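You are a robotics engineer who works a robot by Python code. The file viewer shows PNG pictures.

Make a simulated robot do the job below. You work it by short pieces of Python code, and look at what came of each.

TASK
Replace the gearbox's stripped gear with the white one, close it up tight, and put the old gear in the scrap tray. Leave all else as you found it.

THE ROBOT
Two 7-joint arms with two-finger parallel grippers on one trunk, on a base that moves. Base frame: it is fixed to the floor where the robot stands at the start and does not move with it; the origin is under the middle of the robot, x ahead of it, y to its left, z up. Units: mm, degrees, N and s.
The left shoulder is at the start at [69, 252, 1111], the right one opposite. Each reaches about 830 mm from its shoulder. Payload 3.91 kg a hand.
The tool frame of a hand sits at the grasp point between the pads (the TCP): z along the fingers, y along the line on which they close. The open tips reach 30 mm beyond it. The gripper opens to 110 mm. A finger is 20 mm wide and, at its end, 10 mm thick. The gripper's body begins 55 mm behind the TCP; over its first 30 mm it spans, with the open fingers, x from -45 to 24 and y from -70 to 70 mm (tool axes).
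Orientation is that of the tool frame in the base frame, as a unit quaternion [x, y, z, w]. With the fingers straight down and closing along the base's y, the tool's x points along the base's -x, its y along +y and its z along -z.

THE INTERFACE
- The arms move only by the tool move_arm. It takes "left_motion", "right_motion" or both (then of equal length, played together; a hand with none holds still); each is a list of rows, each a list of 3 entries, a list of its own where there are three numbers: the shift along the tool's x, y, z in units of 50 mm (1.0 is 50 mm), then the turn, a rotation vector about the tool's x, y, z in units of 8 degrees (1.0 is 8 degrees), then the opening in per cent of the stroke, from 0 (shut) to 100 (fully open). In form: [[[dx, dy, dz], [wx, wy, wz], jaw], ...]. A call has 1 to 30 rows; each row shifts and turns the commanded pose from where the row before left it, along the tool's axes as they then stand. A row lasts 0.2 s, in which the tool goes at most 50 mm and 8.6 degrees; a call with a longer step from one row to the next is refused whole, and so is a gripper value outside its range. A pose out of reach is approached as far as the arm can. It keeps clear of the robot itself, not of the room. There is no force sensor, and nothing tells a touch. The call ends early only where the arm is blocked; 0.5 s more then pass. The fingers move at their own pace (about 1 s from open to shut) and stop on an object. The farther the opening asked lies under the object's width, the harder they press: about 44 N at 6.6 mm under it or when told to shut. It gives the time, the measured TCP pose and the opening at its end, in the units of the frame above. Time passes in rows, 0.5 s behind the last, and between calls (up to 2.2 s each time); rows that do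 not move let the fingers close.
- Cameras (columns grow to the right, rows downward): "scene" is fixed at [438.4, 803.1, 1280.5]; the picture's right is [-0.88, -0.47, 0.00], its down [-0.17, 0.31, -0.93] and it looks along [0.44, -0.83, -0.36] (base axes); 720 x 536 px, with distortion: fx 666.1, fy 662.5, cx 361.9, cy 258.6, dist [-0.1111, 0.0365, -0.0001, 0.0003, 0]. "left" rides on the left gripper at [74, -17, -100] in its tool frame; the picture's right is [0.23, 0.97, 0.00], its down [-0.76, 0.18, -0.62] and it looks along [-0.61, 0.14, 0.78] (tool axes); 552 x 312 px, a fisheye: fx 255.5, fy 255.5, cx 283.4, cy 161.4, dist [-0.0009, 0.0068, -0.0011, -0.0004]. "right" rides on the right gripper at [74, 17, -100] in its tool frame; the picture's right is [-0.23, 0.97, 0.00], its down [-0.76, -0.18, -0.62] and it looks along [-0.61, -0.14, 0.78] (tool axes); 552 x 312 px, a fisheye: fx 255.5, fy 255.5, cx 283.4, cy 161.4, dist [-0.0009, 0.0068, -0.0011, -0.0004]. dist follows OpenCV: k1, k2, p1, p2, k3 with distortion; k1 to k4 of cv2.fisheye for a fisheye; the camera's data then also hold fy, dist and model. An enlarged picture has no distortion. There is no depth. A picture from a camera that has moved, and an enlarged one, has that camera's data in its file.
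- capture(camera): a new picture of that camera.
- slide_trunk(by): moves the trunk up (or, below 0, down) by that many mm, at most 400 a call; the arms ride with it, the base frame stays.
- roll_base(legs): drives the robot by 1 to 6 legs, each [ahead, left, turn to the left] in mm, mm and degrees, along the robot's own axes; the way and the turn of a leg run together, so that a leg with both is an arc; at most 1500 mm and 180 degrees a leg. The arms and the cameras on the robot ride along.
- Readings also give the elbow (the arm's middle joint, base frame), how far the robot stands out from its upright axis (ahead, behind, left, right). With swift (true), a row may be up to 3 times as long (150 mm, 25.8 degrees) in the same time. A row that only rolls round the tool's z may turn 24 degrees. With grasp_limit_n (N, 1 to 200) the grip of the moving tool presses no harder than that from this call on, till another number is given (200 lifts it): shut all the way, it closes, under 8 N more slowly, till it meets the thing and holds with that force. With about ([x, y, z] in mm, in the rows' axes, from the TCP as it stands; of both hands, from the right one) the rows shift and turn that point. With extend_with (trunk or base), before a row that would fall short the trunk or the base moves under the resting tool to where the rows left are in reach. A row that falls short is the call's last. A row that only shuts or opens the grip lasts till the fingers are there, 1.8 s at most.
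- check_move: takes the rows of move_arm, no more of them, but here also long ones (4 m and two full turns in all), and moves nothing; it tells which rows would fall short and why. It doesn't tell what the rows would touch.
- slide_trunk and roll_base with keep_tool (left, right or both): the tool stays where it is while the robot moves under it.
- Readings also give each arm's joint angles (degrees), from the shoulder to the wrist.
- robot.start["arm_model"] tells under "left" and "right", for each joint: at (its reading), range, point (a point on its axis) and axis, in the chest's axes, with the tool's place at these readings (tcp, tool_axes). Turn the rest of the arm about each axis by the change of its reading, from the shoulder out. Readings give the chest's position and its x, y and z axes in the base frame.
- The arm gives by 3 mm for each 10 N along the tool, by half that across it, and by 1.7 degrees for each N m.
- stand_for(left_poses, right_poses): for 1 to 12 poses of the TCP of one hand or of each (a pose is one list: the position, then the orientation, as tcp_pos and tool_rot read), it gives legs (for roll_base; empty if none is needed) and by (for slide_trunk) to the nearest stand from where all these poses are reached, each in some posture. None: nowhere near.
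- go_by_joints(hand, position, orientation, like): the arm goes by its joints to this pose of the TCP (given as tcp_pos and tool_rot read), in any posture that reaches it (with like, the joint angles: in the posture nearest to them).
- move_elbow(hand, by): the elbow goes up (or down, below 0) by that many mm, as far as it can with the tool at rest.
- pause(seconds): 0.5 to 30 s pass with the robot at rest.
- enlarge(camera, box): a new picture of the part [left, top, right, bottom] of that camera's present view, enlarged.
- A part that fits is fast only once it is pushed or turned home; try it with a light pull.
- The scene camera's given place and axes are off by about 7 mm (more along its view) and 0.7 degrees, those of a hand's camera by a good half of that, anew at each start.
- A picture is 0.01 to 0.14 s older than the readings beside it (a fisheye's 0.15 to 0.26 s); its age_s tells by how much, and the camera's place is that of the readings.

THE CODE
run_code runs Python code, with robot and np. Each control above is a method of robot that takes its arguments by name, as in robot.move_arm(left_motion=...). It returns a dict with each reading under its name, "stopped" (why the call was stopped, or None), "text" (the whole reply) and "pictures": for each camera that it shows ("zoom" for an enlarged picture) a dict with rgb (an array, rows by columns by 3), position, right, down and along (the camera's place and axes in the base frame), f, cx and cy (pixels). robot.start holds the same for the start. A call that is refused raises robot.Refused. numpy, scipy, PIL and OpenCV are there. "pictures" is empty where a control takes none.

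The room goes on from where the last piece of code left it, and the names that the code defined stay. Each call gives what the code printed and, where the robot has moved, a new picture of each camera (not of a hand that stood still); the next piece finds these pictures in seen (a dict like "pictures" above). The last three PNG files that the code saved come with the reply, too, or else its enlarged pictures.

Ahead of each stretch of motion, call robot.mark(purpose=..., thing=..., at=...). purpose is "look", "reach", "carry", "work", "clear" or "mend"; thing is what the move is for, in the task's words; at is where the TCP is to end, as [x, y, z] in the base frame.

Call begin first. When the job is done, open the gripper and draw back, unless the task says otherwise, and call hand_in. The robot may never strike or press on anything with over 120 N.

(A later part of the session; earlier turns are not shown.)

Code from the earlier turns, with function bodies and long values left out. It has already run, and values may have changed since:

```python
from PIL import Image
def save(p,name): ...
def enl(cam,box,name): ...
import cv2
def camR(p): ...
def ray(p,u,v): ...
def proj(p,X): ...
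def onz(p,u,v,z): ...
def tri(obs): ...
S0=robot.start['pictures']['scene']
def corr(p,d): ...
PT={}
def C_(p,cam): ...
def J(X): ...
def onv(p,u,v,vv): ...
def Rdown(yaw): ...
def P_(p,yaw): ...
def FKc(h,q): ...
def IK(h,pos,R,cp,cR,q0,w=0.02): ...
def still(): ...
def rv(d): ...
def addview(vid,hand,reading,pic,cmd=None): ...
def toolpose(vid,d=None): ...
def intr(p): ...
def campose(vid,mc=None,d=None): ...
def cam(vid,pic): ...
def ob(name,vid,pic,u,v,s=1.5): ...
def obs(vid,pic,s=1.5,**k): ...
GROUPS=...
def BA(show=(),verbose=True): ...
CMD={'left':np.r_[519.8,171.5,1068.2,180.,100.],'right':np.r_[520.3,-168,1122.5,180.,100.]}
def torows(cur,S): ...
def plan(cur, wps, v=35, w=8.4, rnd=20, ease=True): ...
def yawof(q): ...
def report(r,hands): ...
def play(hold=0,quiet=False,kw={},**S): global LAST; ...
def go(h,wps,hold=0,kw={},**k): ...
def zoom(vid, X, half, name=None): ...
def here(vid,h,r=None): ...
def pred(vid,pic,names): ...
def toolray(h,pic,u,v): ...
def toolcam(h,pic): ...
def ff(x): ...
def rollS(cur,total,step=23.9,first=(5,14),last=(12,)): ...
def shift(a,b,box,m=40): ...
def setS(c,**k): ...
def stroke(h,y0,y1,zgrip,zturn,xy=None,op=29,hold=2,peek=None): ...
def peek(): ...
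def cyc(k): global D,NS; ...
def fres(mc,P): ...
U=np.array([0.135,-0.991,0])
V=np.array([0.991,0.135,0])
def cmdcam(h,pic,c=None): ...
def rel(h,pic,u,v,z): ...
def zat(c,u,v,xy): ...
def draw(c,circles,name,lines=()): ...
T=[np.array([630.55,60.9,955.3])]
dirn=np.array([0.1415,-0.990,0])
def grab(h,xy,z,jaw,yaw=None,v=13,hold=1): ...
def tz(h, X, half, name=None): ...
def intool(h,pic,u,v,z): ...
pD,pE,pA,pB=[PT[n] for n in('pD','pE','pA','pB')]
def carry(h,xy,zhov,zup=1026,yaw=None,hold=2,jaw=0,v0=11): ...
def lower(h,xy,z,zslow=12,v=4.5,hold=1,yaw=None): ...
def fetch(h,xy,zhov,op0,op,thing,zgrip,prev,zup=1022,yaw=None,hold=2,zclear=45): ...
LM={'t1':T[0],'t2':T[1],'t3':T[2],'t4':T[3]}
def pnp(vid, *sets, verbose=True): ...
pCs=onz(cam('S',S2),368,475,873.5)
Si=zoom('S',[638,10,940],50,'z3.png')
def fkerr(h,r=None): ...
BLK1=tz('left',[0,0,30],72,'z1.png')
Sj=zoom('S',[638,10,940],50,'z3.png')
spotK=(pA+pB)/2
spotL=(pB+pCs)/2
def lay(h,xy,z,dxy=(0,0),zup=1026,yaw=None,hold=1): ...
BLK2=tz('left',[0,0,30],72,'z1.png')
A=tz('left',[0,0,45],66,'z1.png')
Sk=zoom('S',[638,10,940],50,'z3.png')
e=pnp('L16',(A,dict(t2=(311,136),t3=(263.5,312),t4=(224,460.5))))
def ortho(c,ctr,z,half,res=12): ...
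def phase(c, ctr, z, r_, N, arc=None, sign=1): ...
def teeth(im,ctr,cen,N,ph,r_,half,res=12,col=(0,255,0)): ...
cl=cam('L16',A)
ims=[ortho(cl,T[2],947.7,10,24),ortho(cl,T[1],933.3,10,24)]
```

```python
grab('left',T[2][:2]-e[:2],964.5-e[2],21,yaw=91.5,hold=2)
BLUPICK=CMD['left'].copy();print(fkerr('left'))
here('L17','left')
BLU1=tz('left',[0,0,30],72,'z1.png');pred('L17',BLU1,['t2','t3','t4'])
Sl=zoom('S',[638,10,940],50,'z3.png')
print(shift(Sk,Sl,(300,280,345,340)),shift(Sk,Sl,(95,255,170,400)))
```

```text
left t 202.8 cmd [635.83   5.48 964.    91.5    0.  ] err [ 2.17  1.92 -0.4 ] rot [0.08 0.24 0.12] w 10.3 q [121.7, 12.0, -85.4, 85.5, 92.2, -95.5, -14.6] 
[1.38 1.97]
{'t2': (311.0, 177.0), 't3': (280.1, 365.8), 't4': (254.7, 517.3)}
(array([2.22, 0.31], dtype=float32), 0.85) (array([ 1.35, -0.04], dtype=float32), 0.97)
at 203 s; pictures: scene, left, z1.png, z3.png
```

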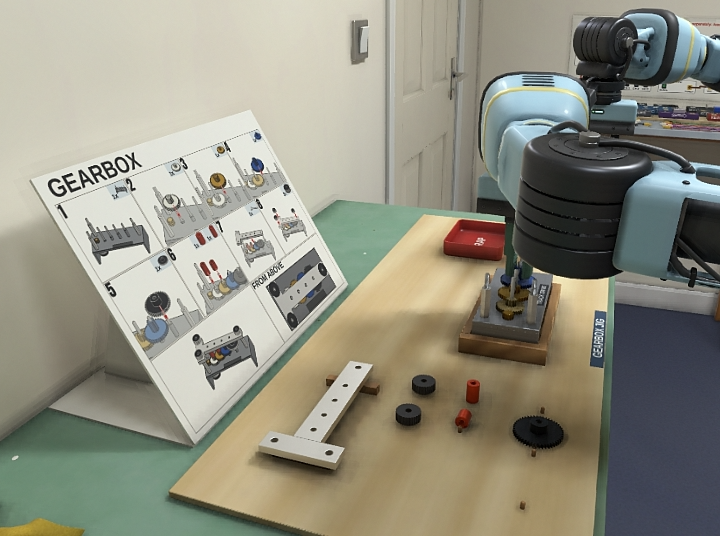

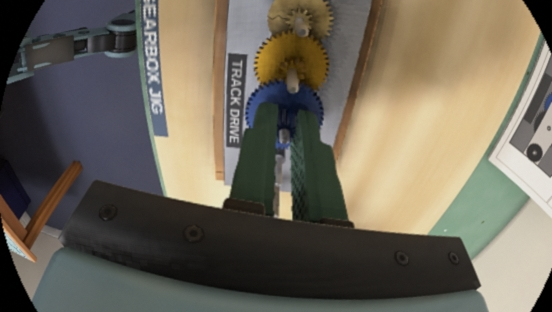

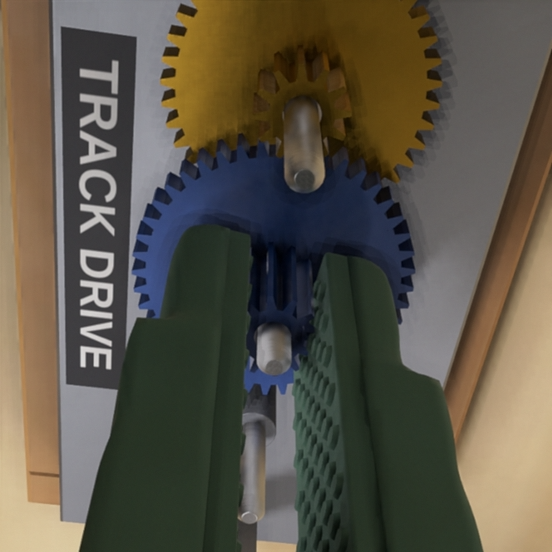

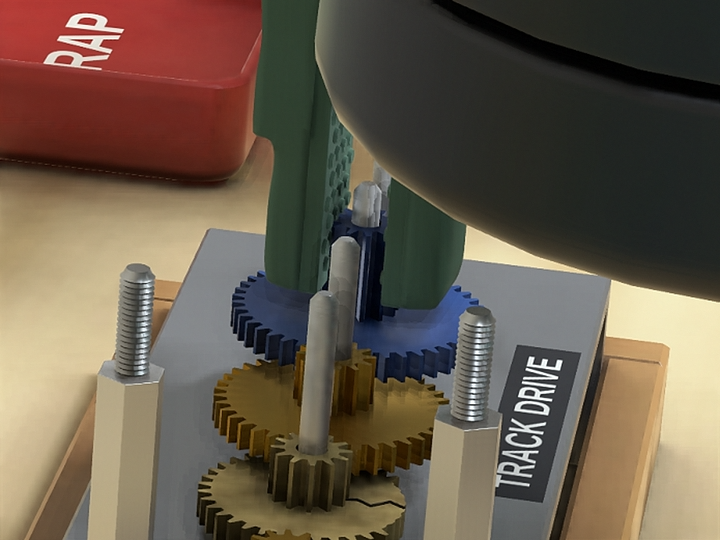

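```python
robot.mark(purpose='carry',thing='blue gear, to the board',at=[float(spotL[0]),float(spotL[1]),908])
lay('left',spotL[:2]-[0,1.5],907.2,dxy=0.5*V[:2],yaw=91.5)
BLUPARK=CMD['left'].copy()
BLU2=tz('left',[0,0,30],72,'z1.png');print(shift(BLU1,BLU2,(135,170,260,230)))
Q=zoom('S',spotL,45,'z2.png')
```

```text
left t 207.5 cmd [533.98 314.84 907.2   91.5    0.  ] err [0.02 0.46 1.3 ] rot [0.08 0.08 0.12] w 10.3 q [109.8, 69.0, -82.5, 125.0, 87.0, -91.3, -32.6] 
(array([-9.57, -6.22], dtype=float32), 0.8)
at 208 s; pictures: scene, left, z1.png, z2.png
```

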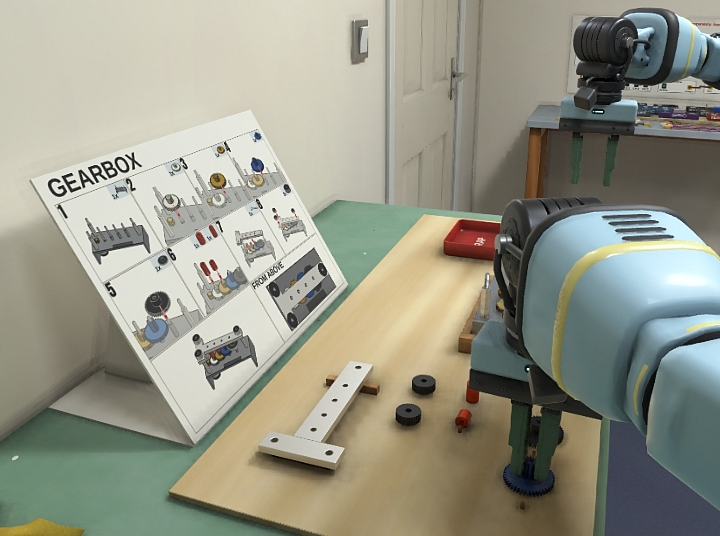

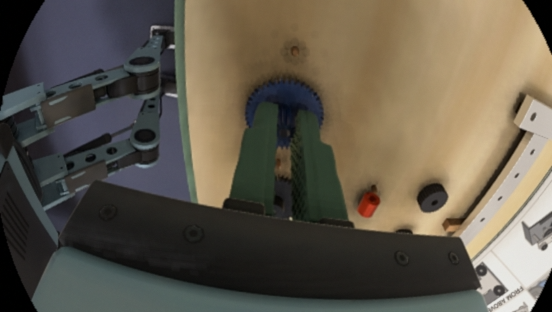

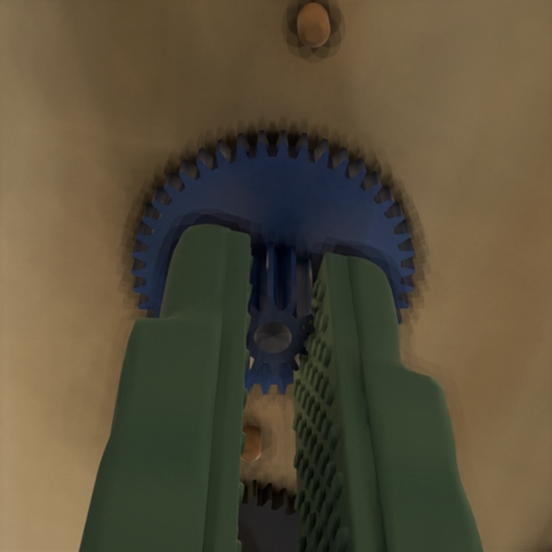

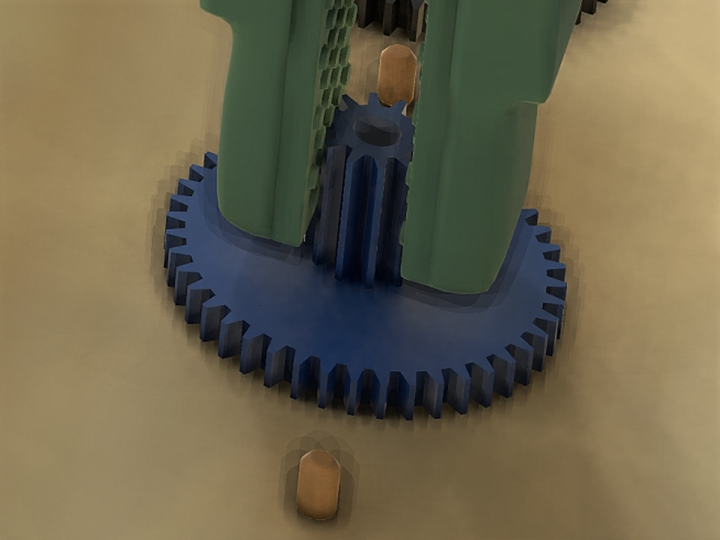

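```python
fetch('left',T[1][:2]+[-2.0,-1.5],992,22,22,'yellow gear',955,'blue gear on the board',yaw=92.2)
here('L18','left')
A=tz('left',[0,0,50],70,'z1.png');pred('L18',A,['t1','t2','t3','t4']);print(fkerr('left'))
Sm=zoom('S',[638,10,940],50,'z3.png')
print([shift(Si,Sm,b) for b in [(305,285,340,310),(370,120,405,150),(115,255,160,290),(452,300,500,335)]])
```

```text
left t 211.4 cmd [632.39  33.68 992.    92.2   22.  ] err [ 1.81 -1.18  1.7 ] rot [0.24 0.41 0.39] w 24.0 q [123.5, 16.2, -84.0, 88.8, 94.6, -97.6, -14.2] 
{'t1': (309.6, 164.7), 't2': (281.9, 324.2), 't3': (258.7, 460.3), 't4': (238.2, 577.5)}
[1.31 0.5 ]
[(array([ 1.67, -8.93], dtype=float32), 0.5), (array([2.69, 0.07], dtype=float32), 0.9), (array([ 1.1 , -0.71], dtype=float32), 0.86), (array([ 1.29, -0.28], dtype=float32), 0.79)]
at 211 s; pictures: scene, left, z1.png, z3.png
```

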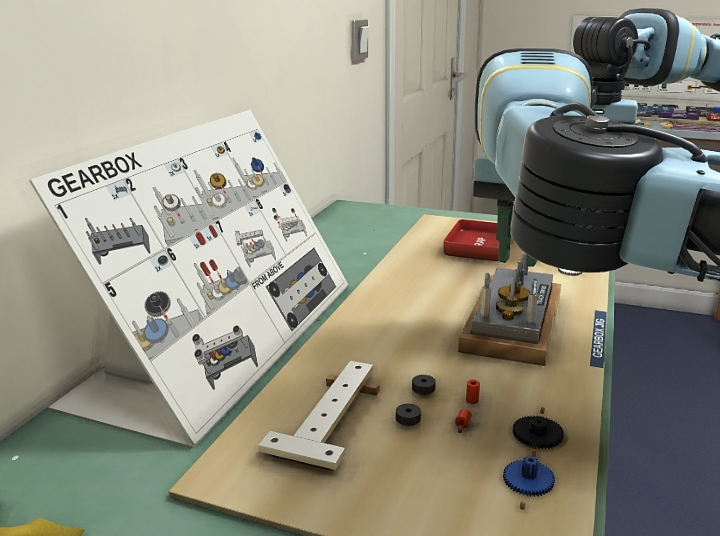

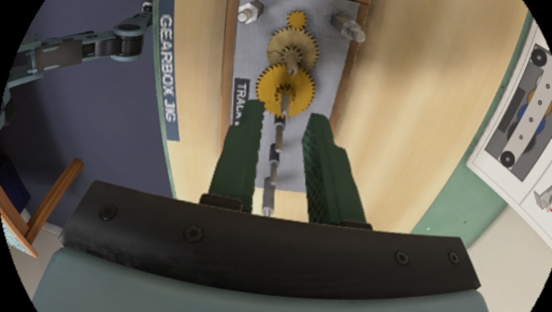

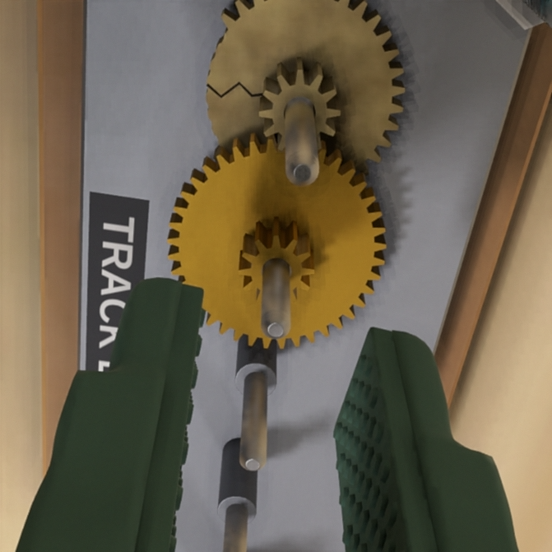

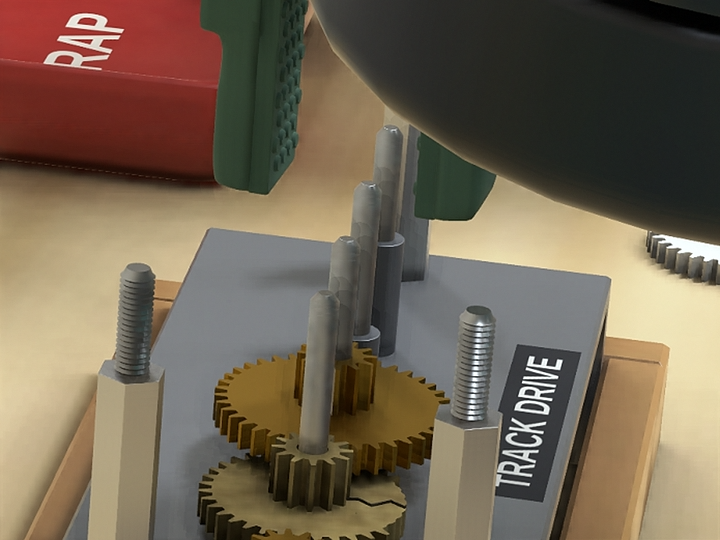

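```python
T0=[np.array([630.55,60.9,955.3])+dd*dirn for dd in(0,26,54,84)]
def setT(dv1,dv4,du=0):
    for i,dd in enumerate((0,26,54,84)):
        T[i]=T0[i]+(dv1+(dv4-dv1)*dd/84)*V+du*U; LM['t%d'%(i+1)]=T[i]
setT(-0.28,-0.5)
e=pnp('L18',(A,dict(t1=(301,172),t2=(275,330),t3=(252,464))))
cl=cam('L18',A)
print('yellow wheel',phase(cl,T[1],924.4,20,40,(-40,60)),phase(cl,T[1],924.4,20,40,(130,190)),'pinion',phase(cl,T[1],933.3,6,12))
print('old wheel',phase(cl,T[0],917.4,18,36,(-20,60)),'pinion',phase(cl,T[0],926.2,6,12))
YEL0=A
grab('left',T[1][:2]-e[:2]+[0.2,-0.3],955.8-e[2],21,hold=2)
YELPICK=CMD['left'].copy();print(fkerr('left'))
here('L19','left')
YEL1=tz('left',[0,0,30],72,'z1.png');pred('L19',YEL1,['t1','t2','t3'])
Sn=zoom('S',[638,10,940],50,'z3.png')
```

```text
L18 tool [634.06  34.38 993.51] minus cmd [1.67 0.7  1.51] sd [0.16 0.25 0.48] res [ 0.74 -0.47  0.   -0.92  0.04  0.39]
yellow wheel (1.59, 0.63) (1.36, 0.69) pinion (16.9, 0.62)
old wheel (1.39, 0.69) pinion (17.23, 0.58)
left t 213.4 cmd [632.41  34.11 954.29  92.2    0.  ] err [-0.01  1.09  2.01] rot [-0.33  0.16  0.39] w 10.3 q [119.8, 17.0, -85.6, 90.5, 91.1, -94.4, -13.9] 
[0.66 0.48]
{'t1': (323.6, 227.3), 't2': (287.6, 405.5), 't3': (259.0, 548.6)}
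at 213 s; pictures: scene, left, z1.png, z3.png
```

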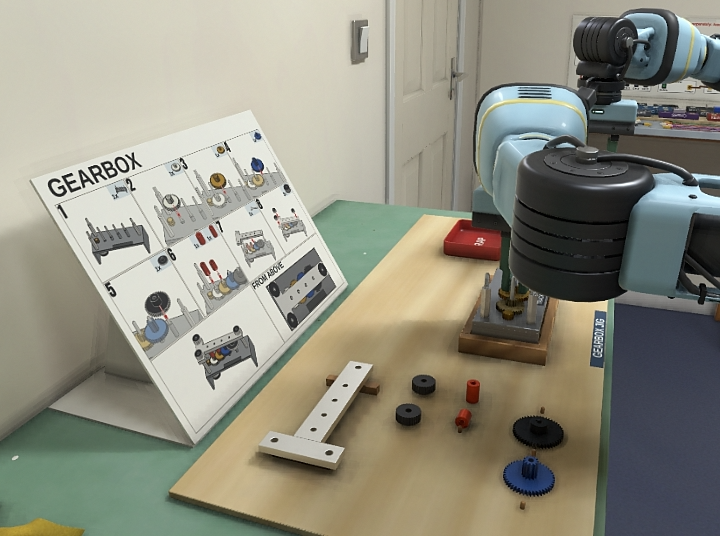

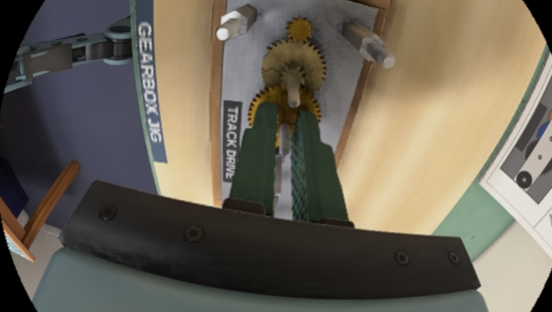

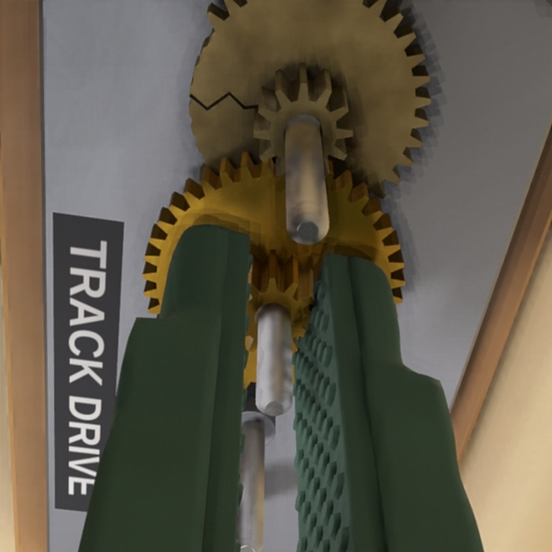

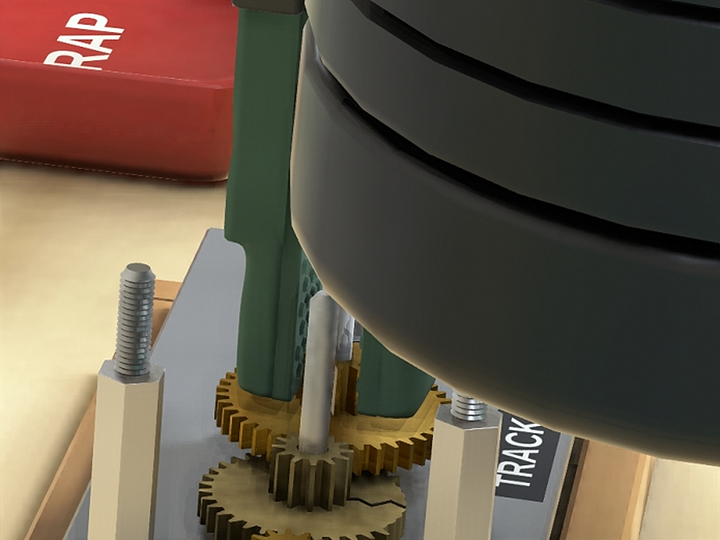

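```python
e=pnp('L19',(YEL1,dict(t1=(307,231),t2=(274,408))))
print([shift(Sm,Sn,b) for b in [(115,255,160,290)]])
def lay(h,xy,z,dxy=(0,0),zup=1026,yaw=None,hold=1,slow=26):
    c=CMD[h].copy();yaw=c[3] if yaw is None else yaw;x,y=c[0]+dxy[0],c[1]+dxy[1]
    return go(h,[[x,y,c[2]+slow,c[3],0,6.5,3],[x,y,zup,c[3],0,18,12],[xy[0],xy[1],zup-6,yaw,0,40,30],[xy[0],xy[1],z+10,yaw,0,22,4],[xy[0],xy[1],z,yaw,0,4.5]],hold=hold)
spotY=pA+42*U
robot.mark(purpose='carry',thing='yellow gear, to the board',at=[float(spotY[0]),float(spotY[1]),907])
lay('left',spotY[:2]-[0,1.0],954.29-(919.4-870.6)+0.2,dxy=0.3*V[:2],slow=38)
YELPARK=CMD['left'].copy()
YEL2=tz('left',[0,0,30],72,'z1.png')
Q=zoom('S',spotY,45,'z2.png')
```

```text
L19 tool [633.76  35.38 955.41] minus cmd [1.34 1.26 1.11] sd [0.16 0.29 0.47] res [ 0.98 -0.09  0.13 -0.39]
[(array([-0.22, -0.03], dtype=float32), 0.97)]
left t 217.5 cmd [555.24 162.63 905.69  92.2    0.  ] err [-0.24  0.27  0.21] rot [ 0.08 -0.08  0.39] w 10.3 q [111.7, 42.5, -84.9, 119.3, 85.6, -92.8, -10.9]
at 218 s; pictures: scene, left, z1.png, z2.png
```

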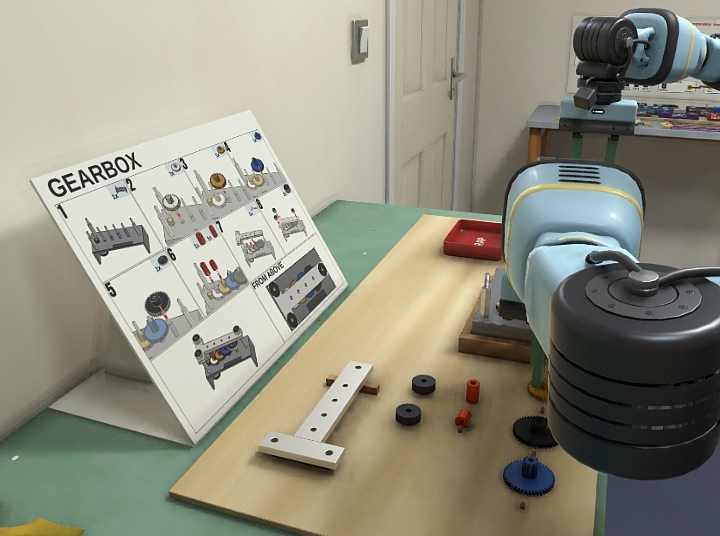

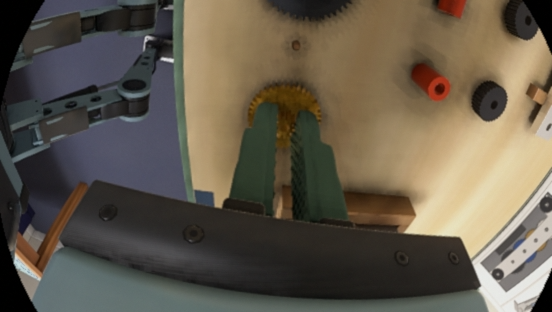

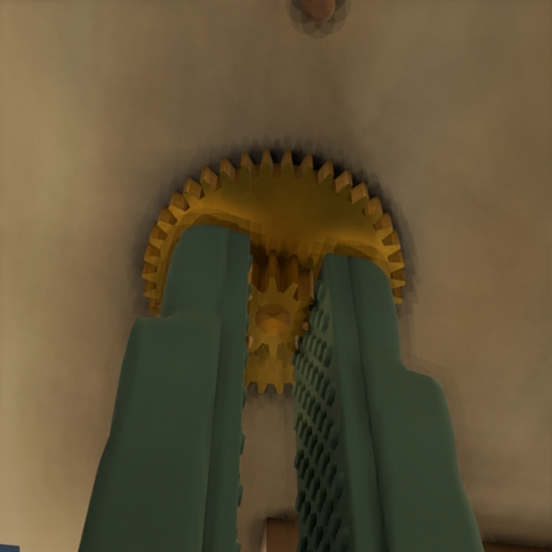

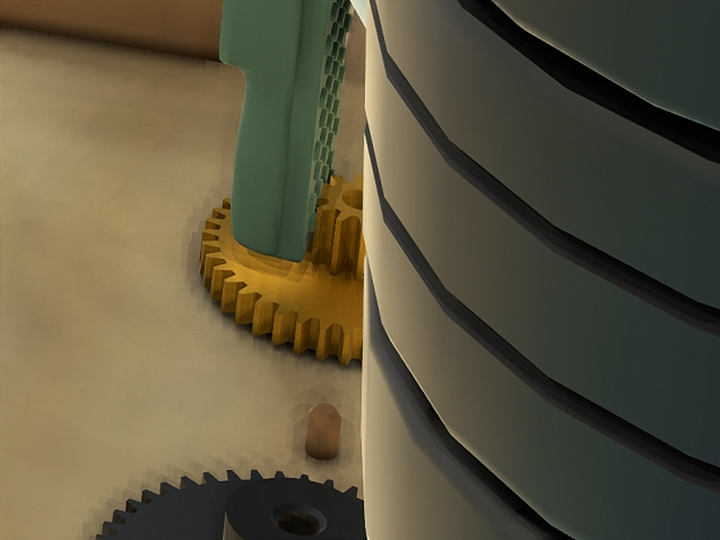

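```python
c=CMD['left']
robot.mark(purpose='carry',thing='yellow gear, held aside to make room for the right hand',at=[500,310,1060])
go('left',[[c[0],c[1],950,c[3],0,18,20],[500,310,1060,c[3],0,40]])
robot.mark(purpose='reach',thing='stripped gear',at=[float(T[0][0]),float(T[0][1]),949])
go('right',[[T[0][0],T[0][1],1030,92.2,22,40,20],[T[0][0],T[0][1],992,92.2,22,15]],hold=2)
here('R9','right')
A=tz('right',[0,0,55],72,'z1.png');pred('R9',A,['t1','t2','t3','s1d','s2d']);print(fkerr('right'))
So=zoom('S',[638,10,940],50,'z3.png')
print([shift(Si,So,b) for b in [(305,285,340,310),(370,120,405,150),(115,255,160,290),(452,300,500,335)]])
```

```text
left t 219.6 cmd [ 500.   310.  1060.    92.2    0. ] err [-0.4 -1.2  1.3] rot [ 0.08 -0.08  0.39] w 10.3 q [127.6, 68.1, -71.9, 126.4, 108.9, -108.7, -25.4] 
right t 222.3 cmd [630.27  60.86 992.    92.2   22.  ] err [0.03 1.14 0.  ] rot [-0.16 -0.    0.07] w 25.2 q [131.8, 0.5, -94.7, 75.0, -76.5, 89.0, -18.5] 
{'t1': (272.1, 353.9), 't2': (314.5, 466.3), 't3': (352.5, 565.7), 's1d': (398.7, 172.8), 's2d': (41.4, 293.1)}
[-0.02  1.12]
[(array([ 0.87, -0.29], dtype=float32), 0.61), (array([-6.42, -6.49], dtype=float32), 0.55), (array([ 0.87, -0.75], dtype=float32), 0.61), (array([ 1.34, -0.29], dtype=float32), 0.74)]
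at 222 s; pictures: scene, right, left, z1.png, z3.png
```

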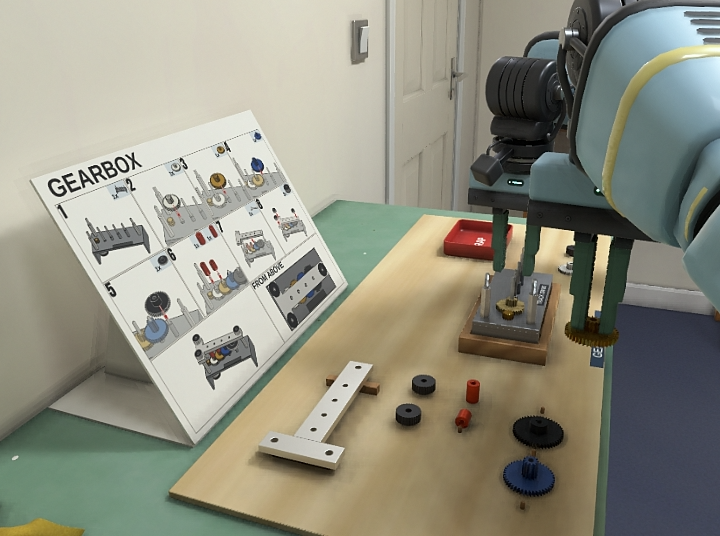

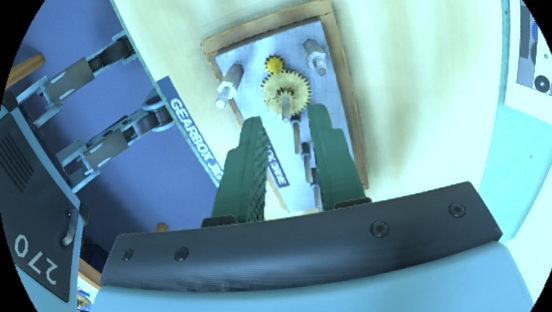

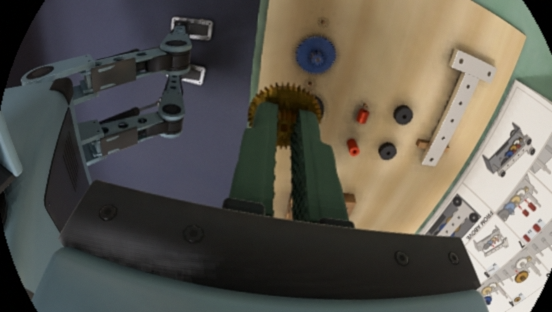

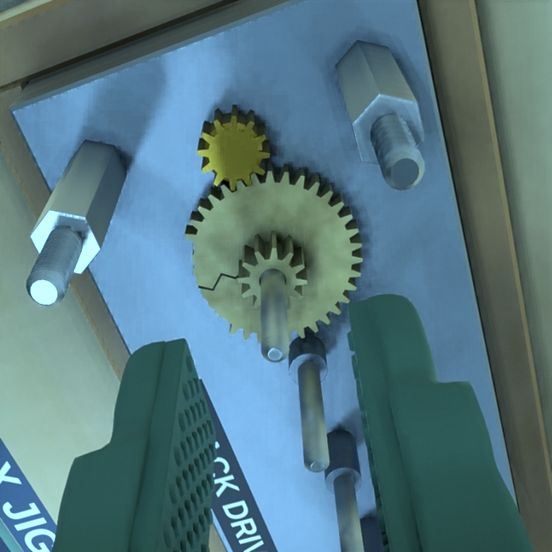

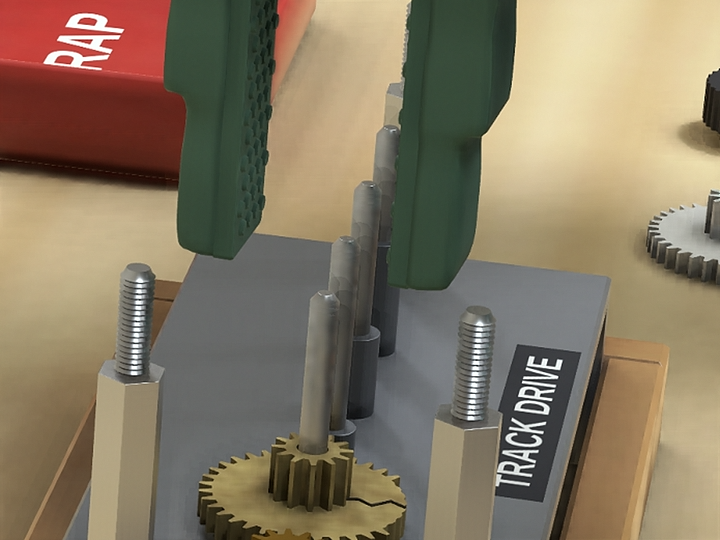

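```python
obs('R9',A,t1e=(274,353.5),t2e=(316,466),s1e=(404,172),s2e=(43,292))
obs('S',So,t1e=(323.5,294),t2e=(346,239),t3e=(367.5,184.5),t4e=(389,128),s1e=(137,267.5),s2e=(478,310))
obs('L18',YEL0,t1e=(301,172),t2e=(275,330),t3e=(252,464))
obs('L19',YEL1,t1e=(307,231),t2e=(274,408))
GROUPS.append(lambda n:n in('t1e','t2e','t3e'))
BA(show=['t1e','t2e','t3e','s1e','s2e','R9']);print(np.array(T))
LM['s1']=PT['s1e'].copy();LM['s2']=PT['s2e'].copy()
e=pnp('R9',(A,dict(t1=(274,353.5),t2=(316,466),s1=(404,172),s2=(43,292))))
cr=cam('R9',A);M0=T[0]-24*dirn
print(onz(cr,234,149,918),M0)
print('old wheel',phase(cr,T[0],917.4,18,36,(-40,70)),'pinion',phase(cr,T[0],926.2,6,12),'motor',phase(cr,M0,918,6,12,(-20,200)))
OLD0=A
Image.fromarray(ortho(cr,T[0]-8*dirn,917.4,28,12)).save('z2.png')
```

```text
scene [-0.43  5.75  1.53 -0.66 -0.53  0.35] [1.12 1.04 1.63 0.07 0.08 0.1 ]
left [-4.38 -0.3   5.38  0.1  -0.54 -0.68] [0.31 0.28 0.39 0.08 0.1  0.09]
right [-0.68 -3.1   1.12 -0.33  0.01 -0.28] [0.32 0.27 0.18 0.07 0.08 0.08]
t1e [630.16  59.82 954.95] [0.28 0.55 0.55]
t2e [633.84  33.86 954.97] [0.29 0.67 0.57]
t3e [637.73   6.24 954.93] [0.35 0.86 0.58]
s1e [654.16  91.7  967.31] [0.35 0.58 0.58]
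s2e [598.45  83.92 967.44] [0.29 0.59 0.53]
R9 [630.89  61.29 992.24] d [-0.7  -0.6   0.08 -0.01  0.    0.01] cmd [630.27  60.86 992.    92.2   22.  ]
rms 0.77 worst [('b_jig1', 'R1', 2.2), ('gb1', 'R0', 2.2), ('gb3', 'L1', 2.1), ('gb2', 'R1', 2.1), ('b_lab1', 'R0', 1.5)]
[[630.27  60.86 955.3 ]
 [633.88  35.11 955.3 ]
 [637.77   7.38 955.3 ]
 [641.94 -22.33 955.3 ]]
R9 tool [630.87  61.32 991.69] minus cmd [ 0.6   0.46 -0.31] sd [0.13 0.21 0.39] res [-0.09 -2.21 -0.09 -2.02 -0.17  1.95 -0.24  1.62]
[627.35  85.02 918.  ] [626.88  84.62 955.3 ]
old wheel (0.96, 0.7) pinion (17.37, 0.63) motor (19.53, 0.42)
at 222 s; pictures: z2.png
```

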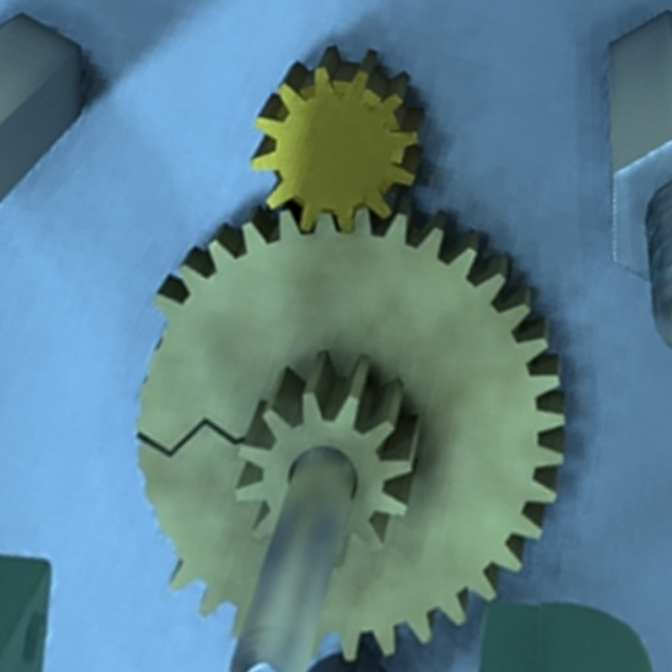

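```python
dirn=np.array([0.140,-0.990,0]);dirn/=np.linalg.norm(dirn)
T0=[np.array([630.18,59.85,954.95])+dd*dirn for dd in(0,26,54,84)];setT(0,0)
e=pnp('R9',(A,dict(t1=(274,353.5),t2=(316,466),s1=(404,172),s2=(43,292))))
grab('right',T[0][:2]-e[:2],948.6-e[2],20,v=14,hold=2)
OLDPICK=CMD['right'].copy();print(fkerr('right'))
here('R10','right')
OLD1=tz('right',[0,0,30],76,'z1.png');pred('R10',OLD1,['t1e','t2e','s1e','s2e'])
Sp=zoom('S',[630,60,930],50,'z3.png')
```

```text
R9 tool [630.89  61.29 992.15] minus cmd [0.62 0.43 0.15] sd [0.13 0.21 0.39] res [ 0.19  0.34  0.01 -0.61 -0.75  0.57  0.1   0.09]
right t 224.5 cmd [629.56  59.42 948.45  92.2    0.  ] err [0.94 0.98 1.15] rot [-0.16 -0.    0.07] w 10.3 q [128.2, 1.0, -97.1, 76.8, -79.6, 85.5, -17.5] 
[0.7  0.48]
{'t1e': (273.0, 422.3), 't2e': (323.7, 541.9), 's1e': (447.6, 230.6), 's2e': (-26.8, 372.3)}
at 225 s; pictures: scene, right, z1.png, z3.png
```

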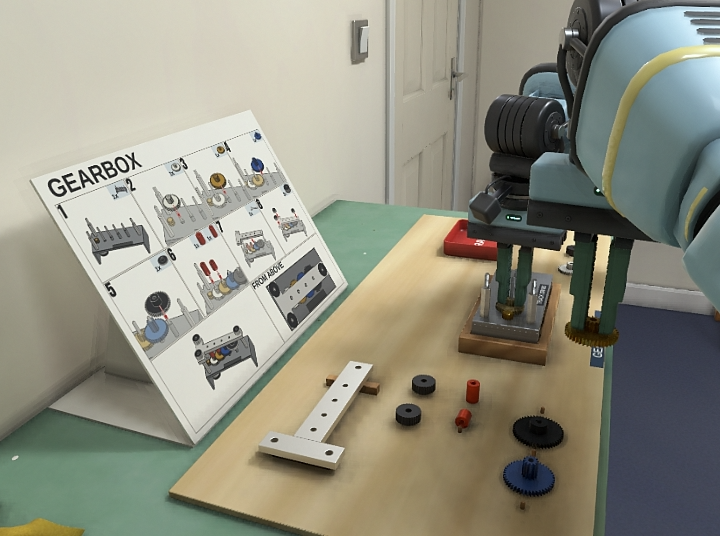

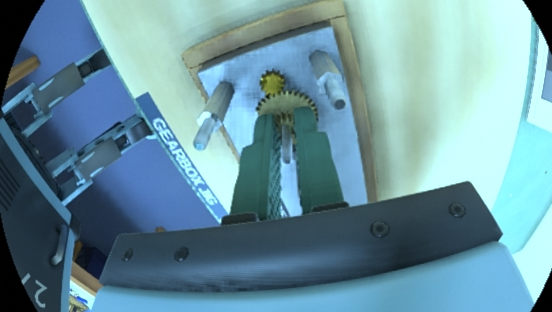

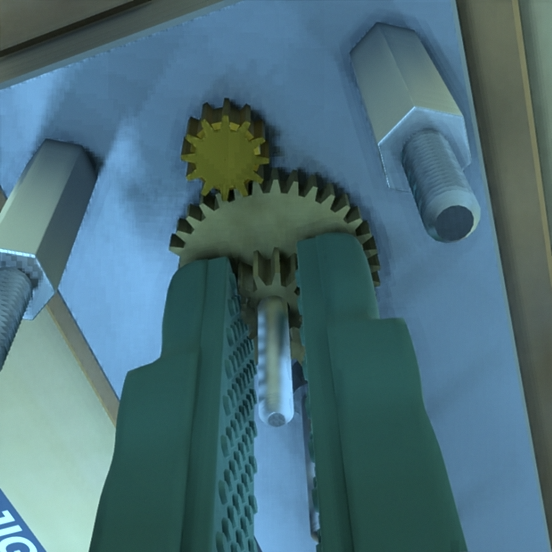

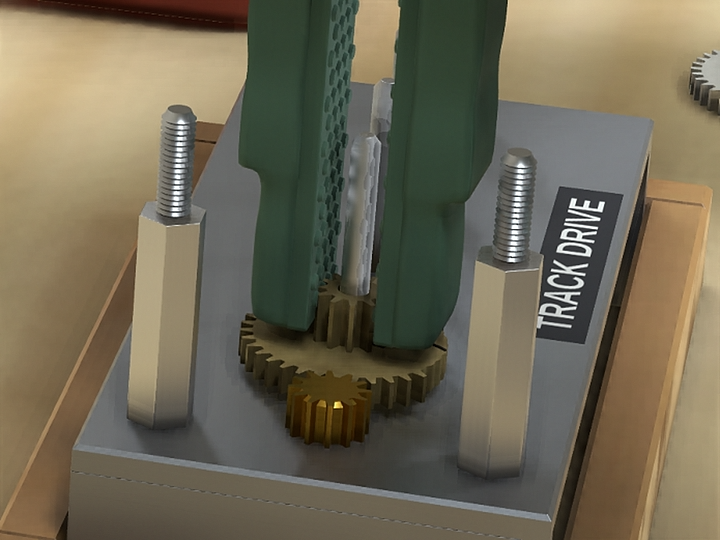

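```python
e=pnp('R10',(OLD1,dict(t1=(276.5,419),s1=(455,223))))
c0=cam('S',S0)
tr=np.array([onz(c0,*uv,893) for uv in [(443,243),(505,251),(513,225),(459,220)]]);print(tr,tr.mean(0))
tc=tr.mean(0)
robot.mark(purpose='carry',thing='stripped gear, to the scrap tray',at=[float(tc[0]),float(tc[1]),910])
c=CMD['right'].copy()
go('right',[[c[0],c[1],c[2]+45,c[3],0,7,3],[c[0],c[1],1026,c[3],0,18,12],[tc[0]-10,tc[1]+10,1015,c[3],0,40,45],[tc[0]-10,tc[1]+10,945,c[3],0,22]],hold=1)
here('R11','right')
Q=zoom('S',tc+[0,0,10],55,'z1.png')
```

```text
R10 tool [630.2   59.35 949.12] minus cmd [ 0.64 -0.08  0.67] sd [0.13 0.28 0.43] res [ 0.59 -0.77 -0.79  0.92]
[[ 813.19 -172.93  893.  ]
 [ 710.   -183.12  893.  ]
 [ 735.93 -318.08  893.  ]
 [ 832.75 -301.16  893.  ]] [ 772.97 -243.82  893.  ]
right t 229.1 cmd [ 762.97 -233.82  945.     92.2     0.  ] err [-0.77 -0.08 -0.4 ] rot [-0.16 -0.    0.07] w 10.3 q [125.8, 29.1, -98.5, 65.2, -82.6, 87.9, -56.8]
at 229 s; pictures: scene, right, z1.png
```

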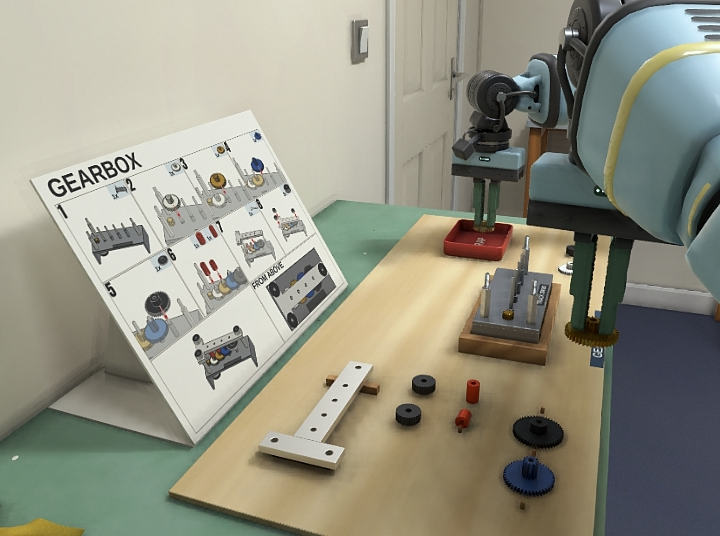

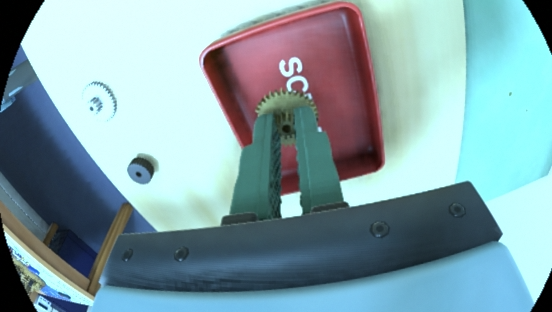

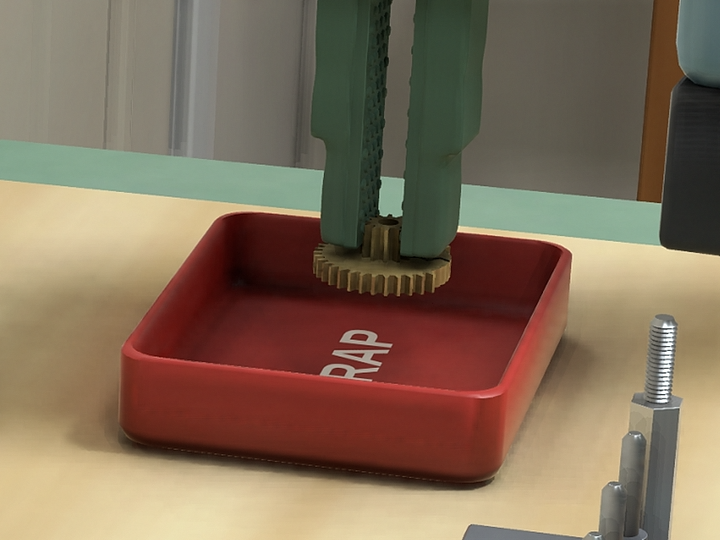

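```python
c=CMD['right'].copy()
go('right',[[c[0],c[1],918,c[3],0,14,3],[c[0],c[1],910.3,c[3],0,4.5]])
Q=zoom('S',tc+[0,0,10],55,'z1.png')
```

```text
right t 230.3 cmd [ 762.97 -233.82  910.3    92.2     0.  ] err [-2.17  0.12  0.6 ] rot [-0.16 -0.17  0.23] w 10.3 q [122.8, 29.2, -99.1, 65.8, -84.2, 84.8, -56.4]
at 230 s; pictures: scene, right, z1.png
```

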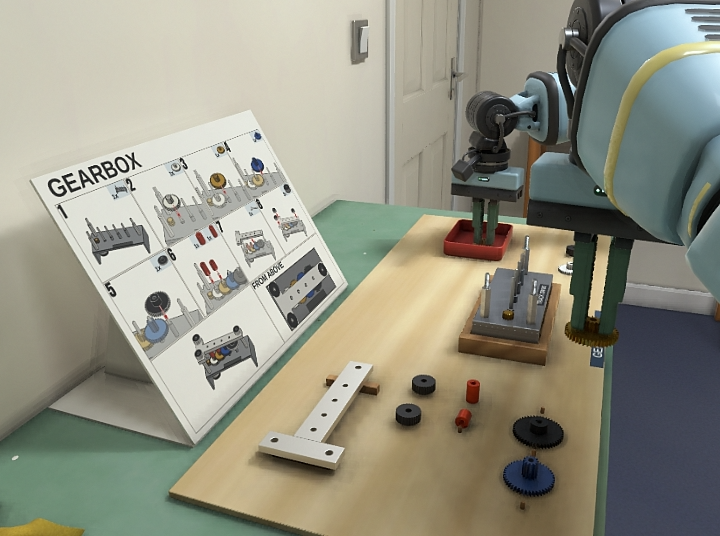

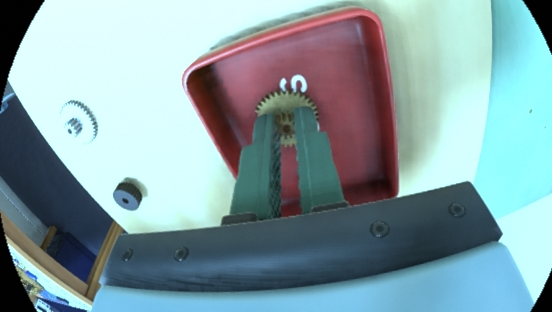

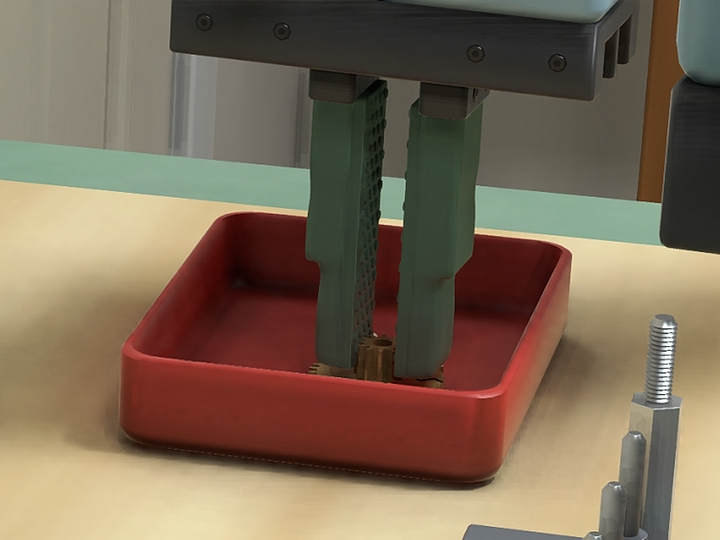

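```python
c=CMD['right'].copy();wh=PT['wh']
robot.mark(purpose='clear',thing='stripped gear in the scrap tray',at=[float(c[0]),float(c[1]),955])
play(quiet=True,right=[setS(c,jaw=22)])
robot.mark(purpose='reach',thing='white gear',at=[float(wh[0]),float(wh[1]),907])
go('right',[[c[0],c[1],962,c[3],22,18,20],[wh[0],wh[1],962,c[3],22,36,22],[wh[0],wh[1],932,c[3],22,15]],hold=2)
here('R12','right')
A=tz('right',[0,0,50],56,'z1.png');pred('R12',A,['wh']);print(fkerr('right'))
Q=zoom('S',wh,30,'z2.png')
Q3=zoom('S',tc+[0,0,10],55,'z3.png')
```

```text
right t 233.4 cmd [ 606.61 -200.23  932.     92.2    22.  ] err [0.89 0.63 0.4 ] rot [0.08 0.24 0.23] w 24.0 q [126.4, 44.4, -97.9, 109.4, -85.6, 85.9, -27.9] 
{'wh': (269.9, 297.1)}
[-0.4   0.22]
at 233 s; pictures: scene, right, z1.png, z2.png, z3.png
```

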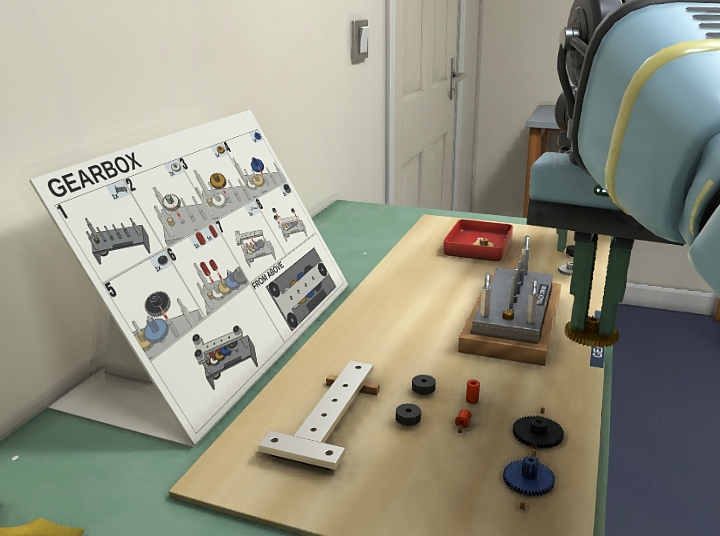

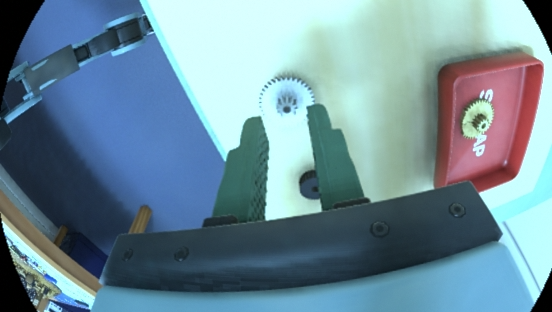

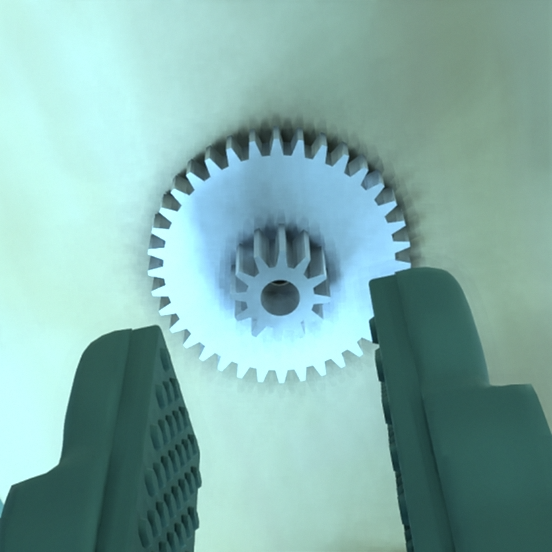

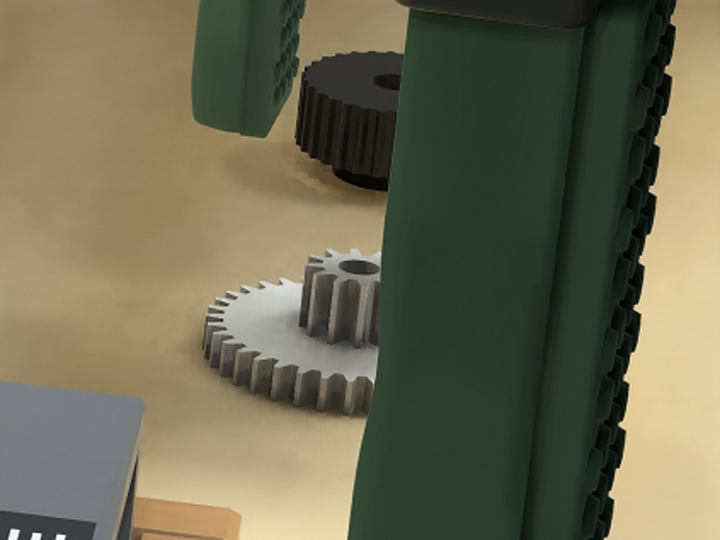

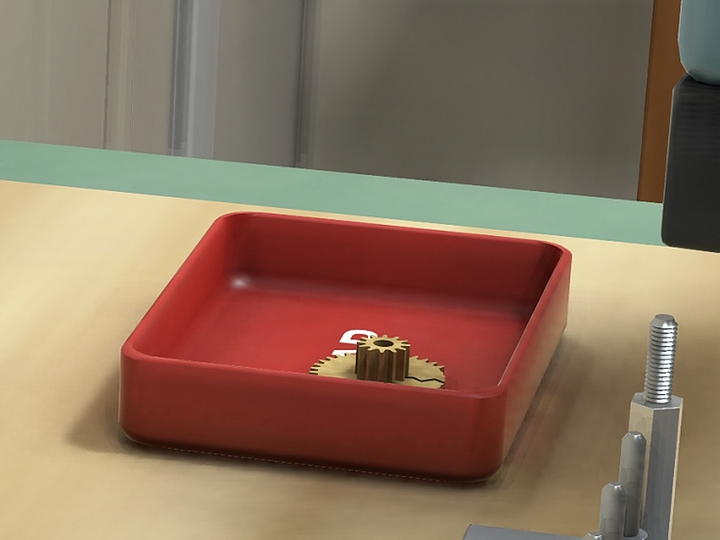

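```python
LM['wh']=PT['wh'].copy()
e=pnp('R12',(A,dict(wh=(280,297.5))))
cr=cam('R12',A);wh=LM['wh'];print(wh)
for N in (34,35,36,37,38): print(N,phase(cr,wh,wh[2]-9,18,N,(0,200)))
print('wheel',phase(cr,wh,wh[2]-9,18,36,(40,170)),phase(cr,wh,wh[2]-9,18,36,(220,330),-1),'pinion',phase(cr,wh,wh[2],6,12,(0,200)))
draw(cr,[(*wh[:2],wh[2]-9,19),(*wh[:2],wh[2],7),(*wh[:2],wh[2],2.8)],'z1.png')
im=ortho(cr,wh,wh[2],10,24);im2=ortho(cr,wh,wh[2]-9,20,12)
Image.fromarray(np.hstack([im,im2])).save('z2.png')
```

```text
R12 tool [ 606.54 -199.94  933.01] minus cmd [-0.07  0.29  1.01] sd [0.21 0.32 0.54] res [-1.09 -0.05]
[ 606.61 -200.23  884.26]
34 (2.56, 0.12)
35 (8.27, 0.41)
36 (1.09, 0.68)
37 (3.8, 0.41)
38 (5.81, 0.02)
wheel (0.98, 0.69) (6.22, 0.61) pinion (16.89, 0.67)
at 233 s; pictures: z1.png, z2.png
```

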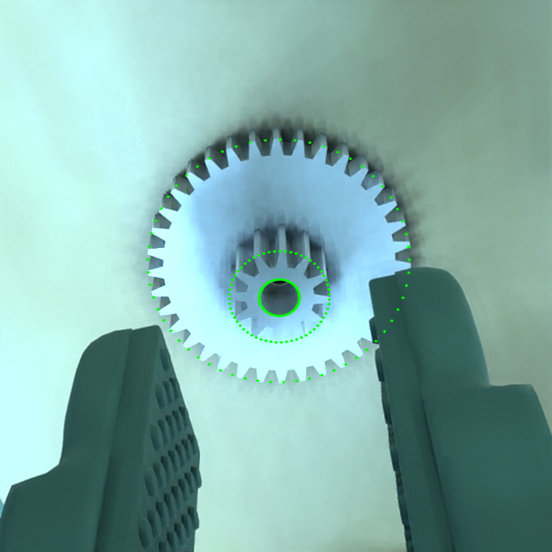

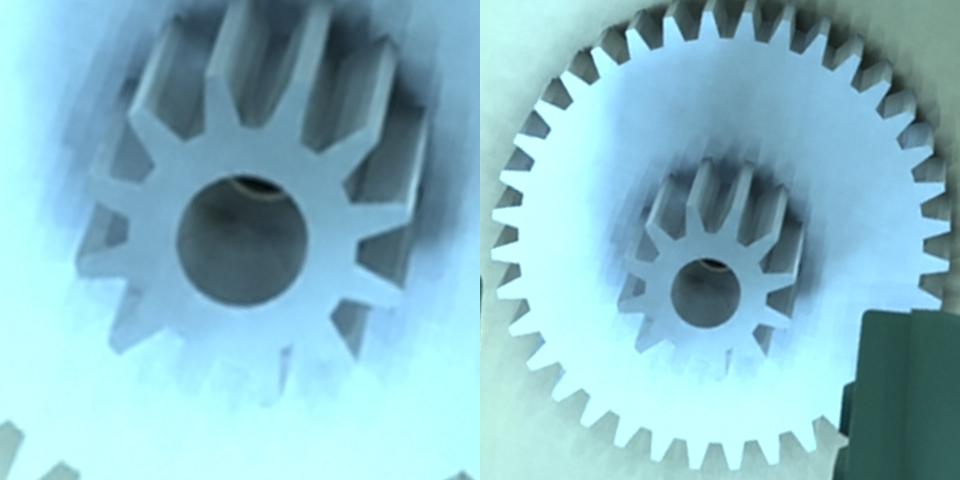

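```python
grab('right',wh[:2]-e[:2]+[0,0.1],906.2,20,v=12,hold=2)
WHPICK=CMD['right'].copy();print(fkerr('right'))
here('R13','right')
WH1=tz('right',[0,0,30],56,'z1.png');pred('R13',WH1,['wh'])
print(proj(toolcam('right',WH1),[0,0,22.7]))
```

```text
right t 235.4 cmd [ 606.68 -200.42  906.2    92.2     0.  ] err [-0.68  0.82  0.6 ] rot [-0.09  0.24  0.07] w 10.1 q [126.0, 44.2, -100.9, 109.7, -87.2, 82.8, -27.5] 
[-1.07  0.52]
{'wh': (279.1, 323.0)}
[275.28 319.69]
at 235 s; pictures: scene, right, z1.png
```

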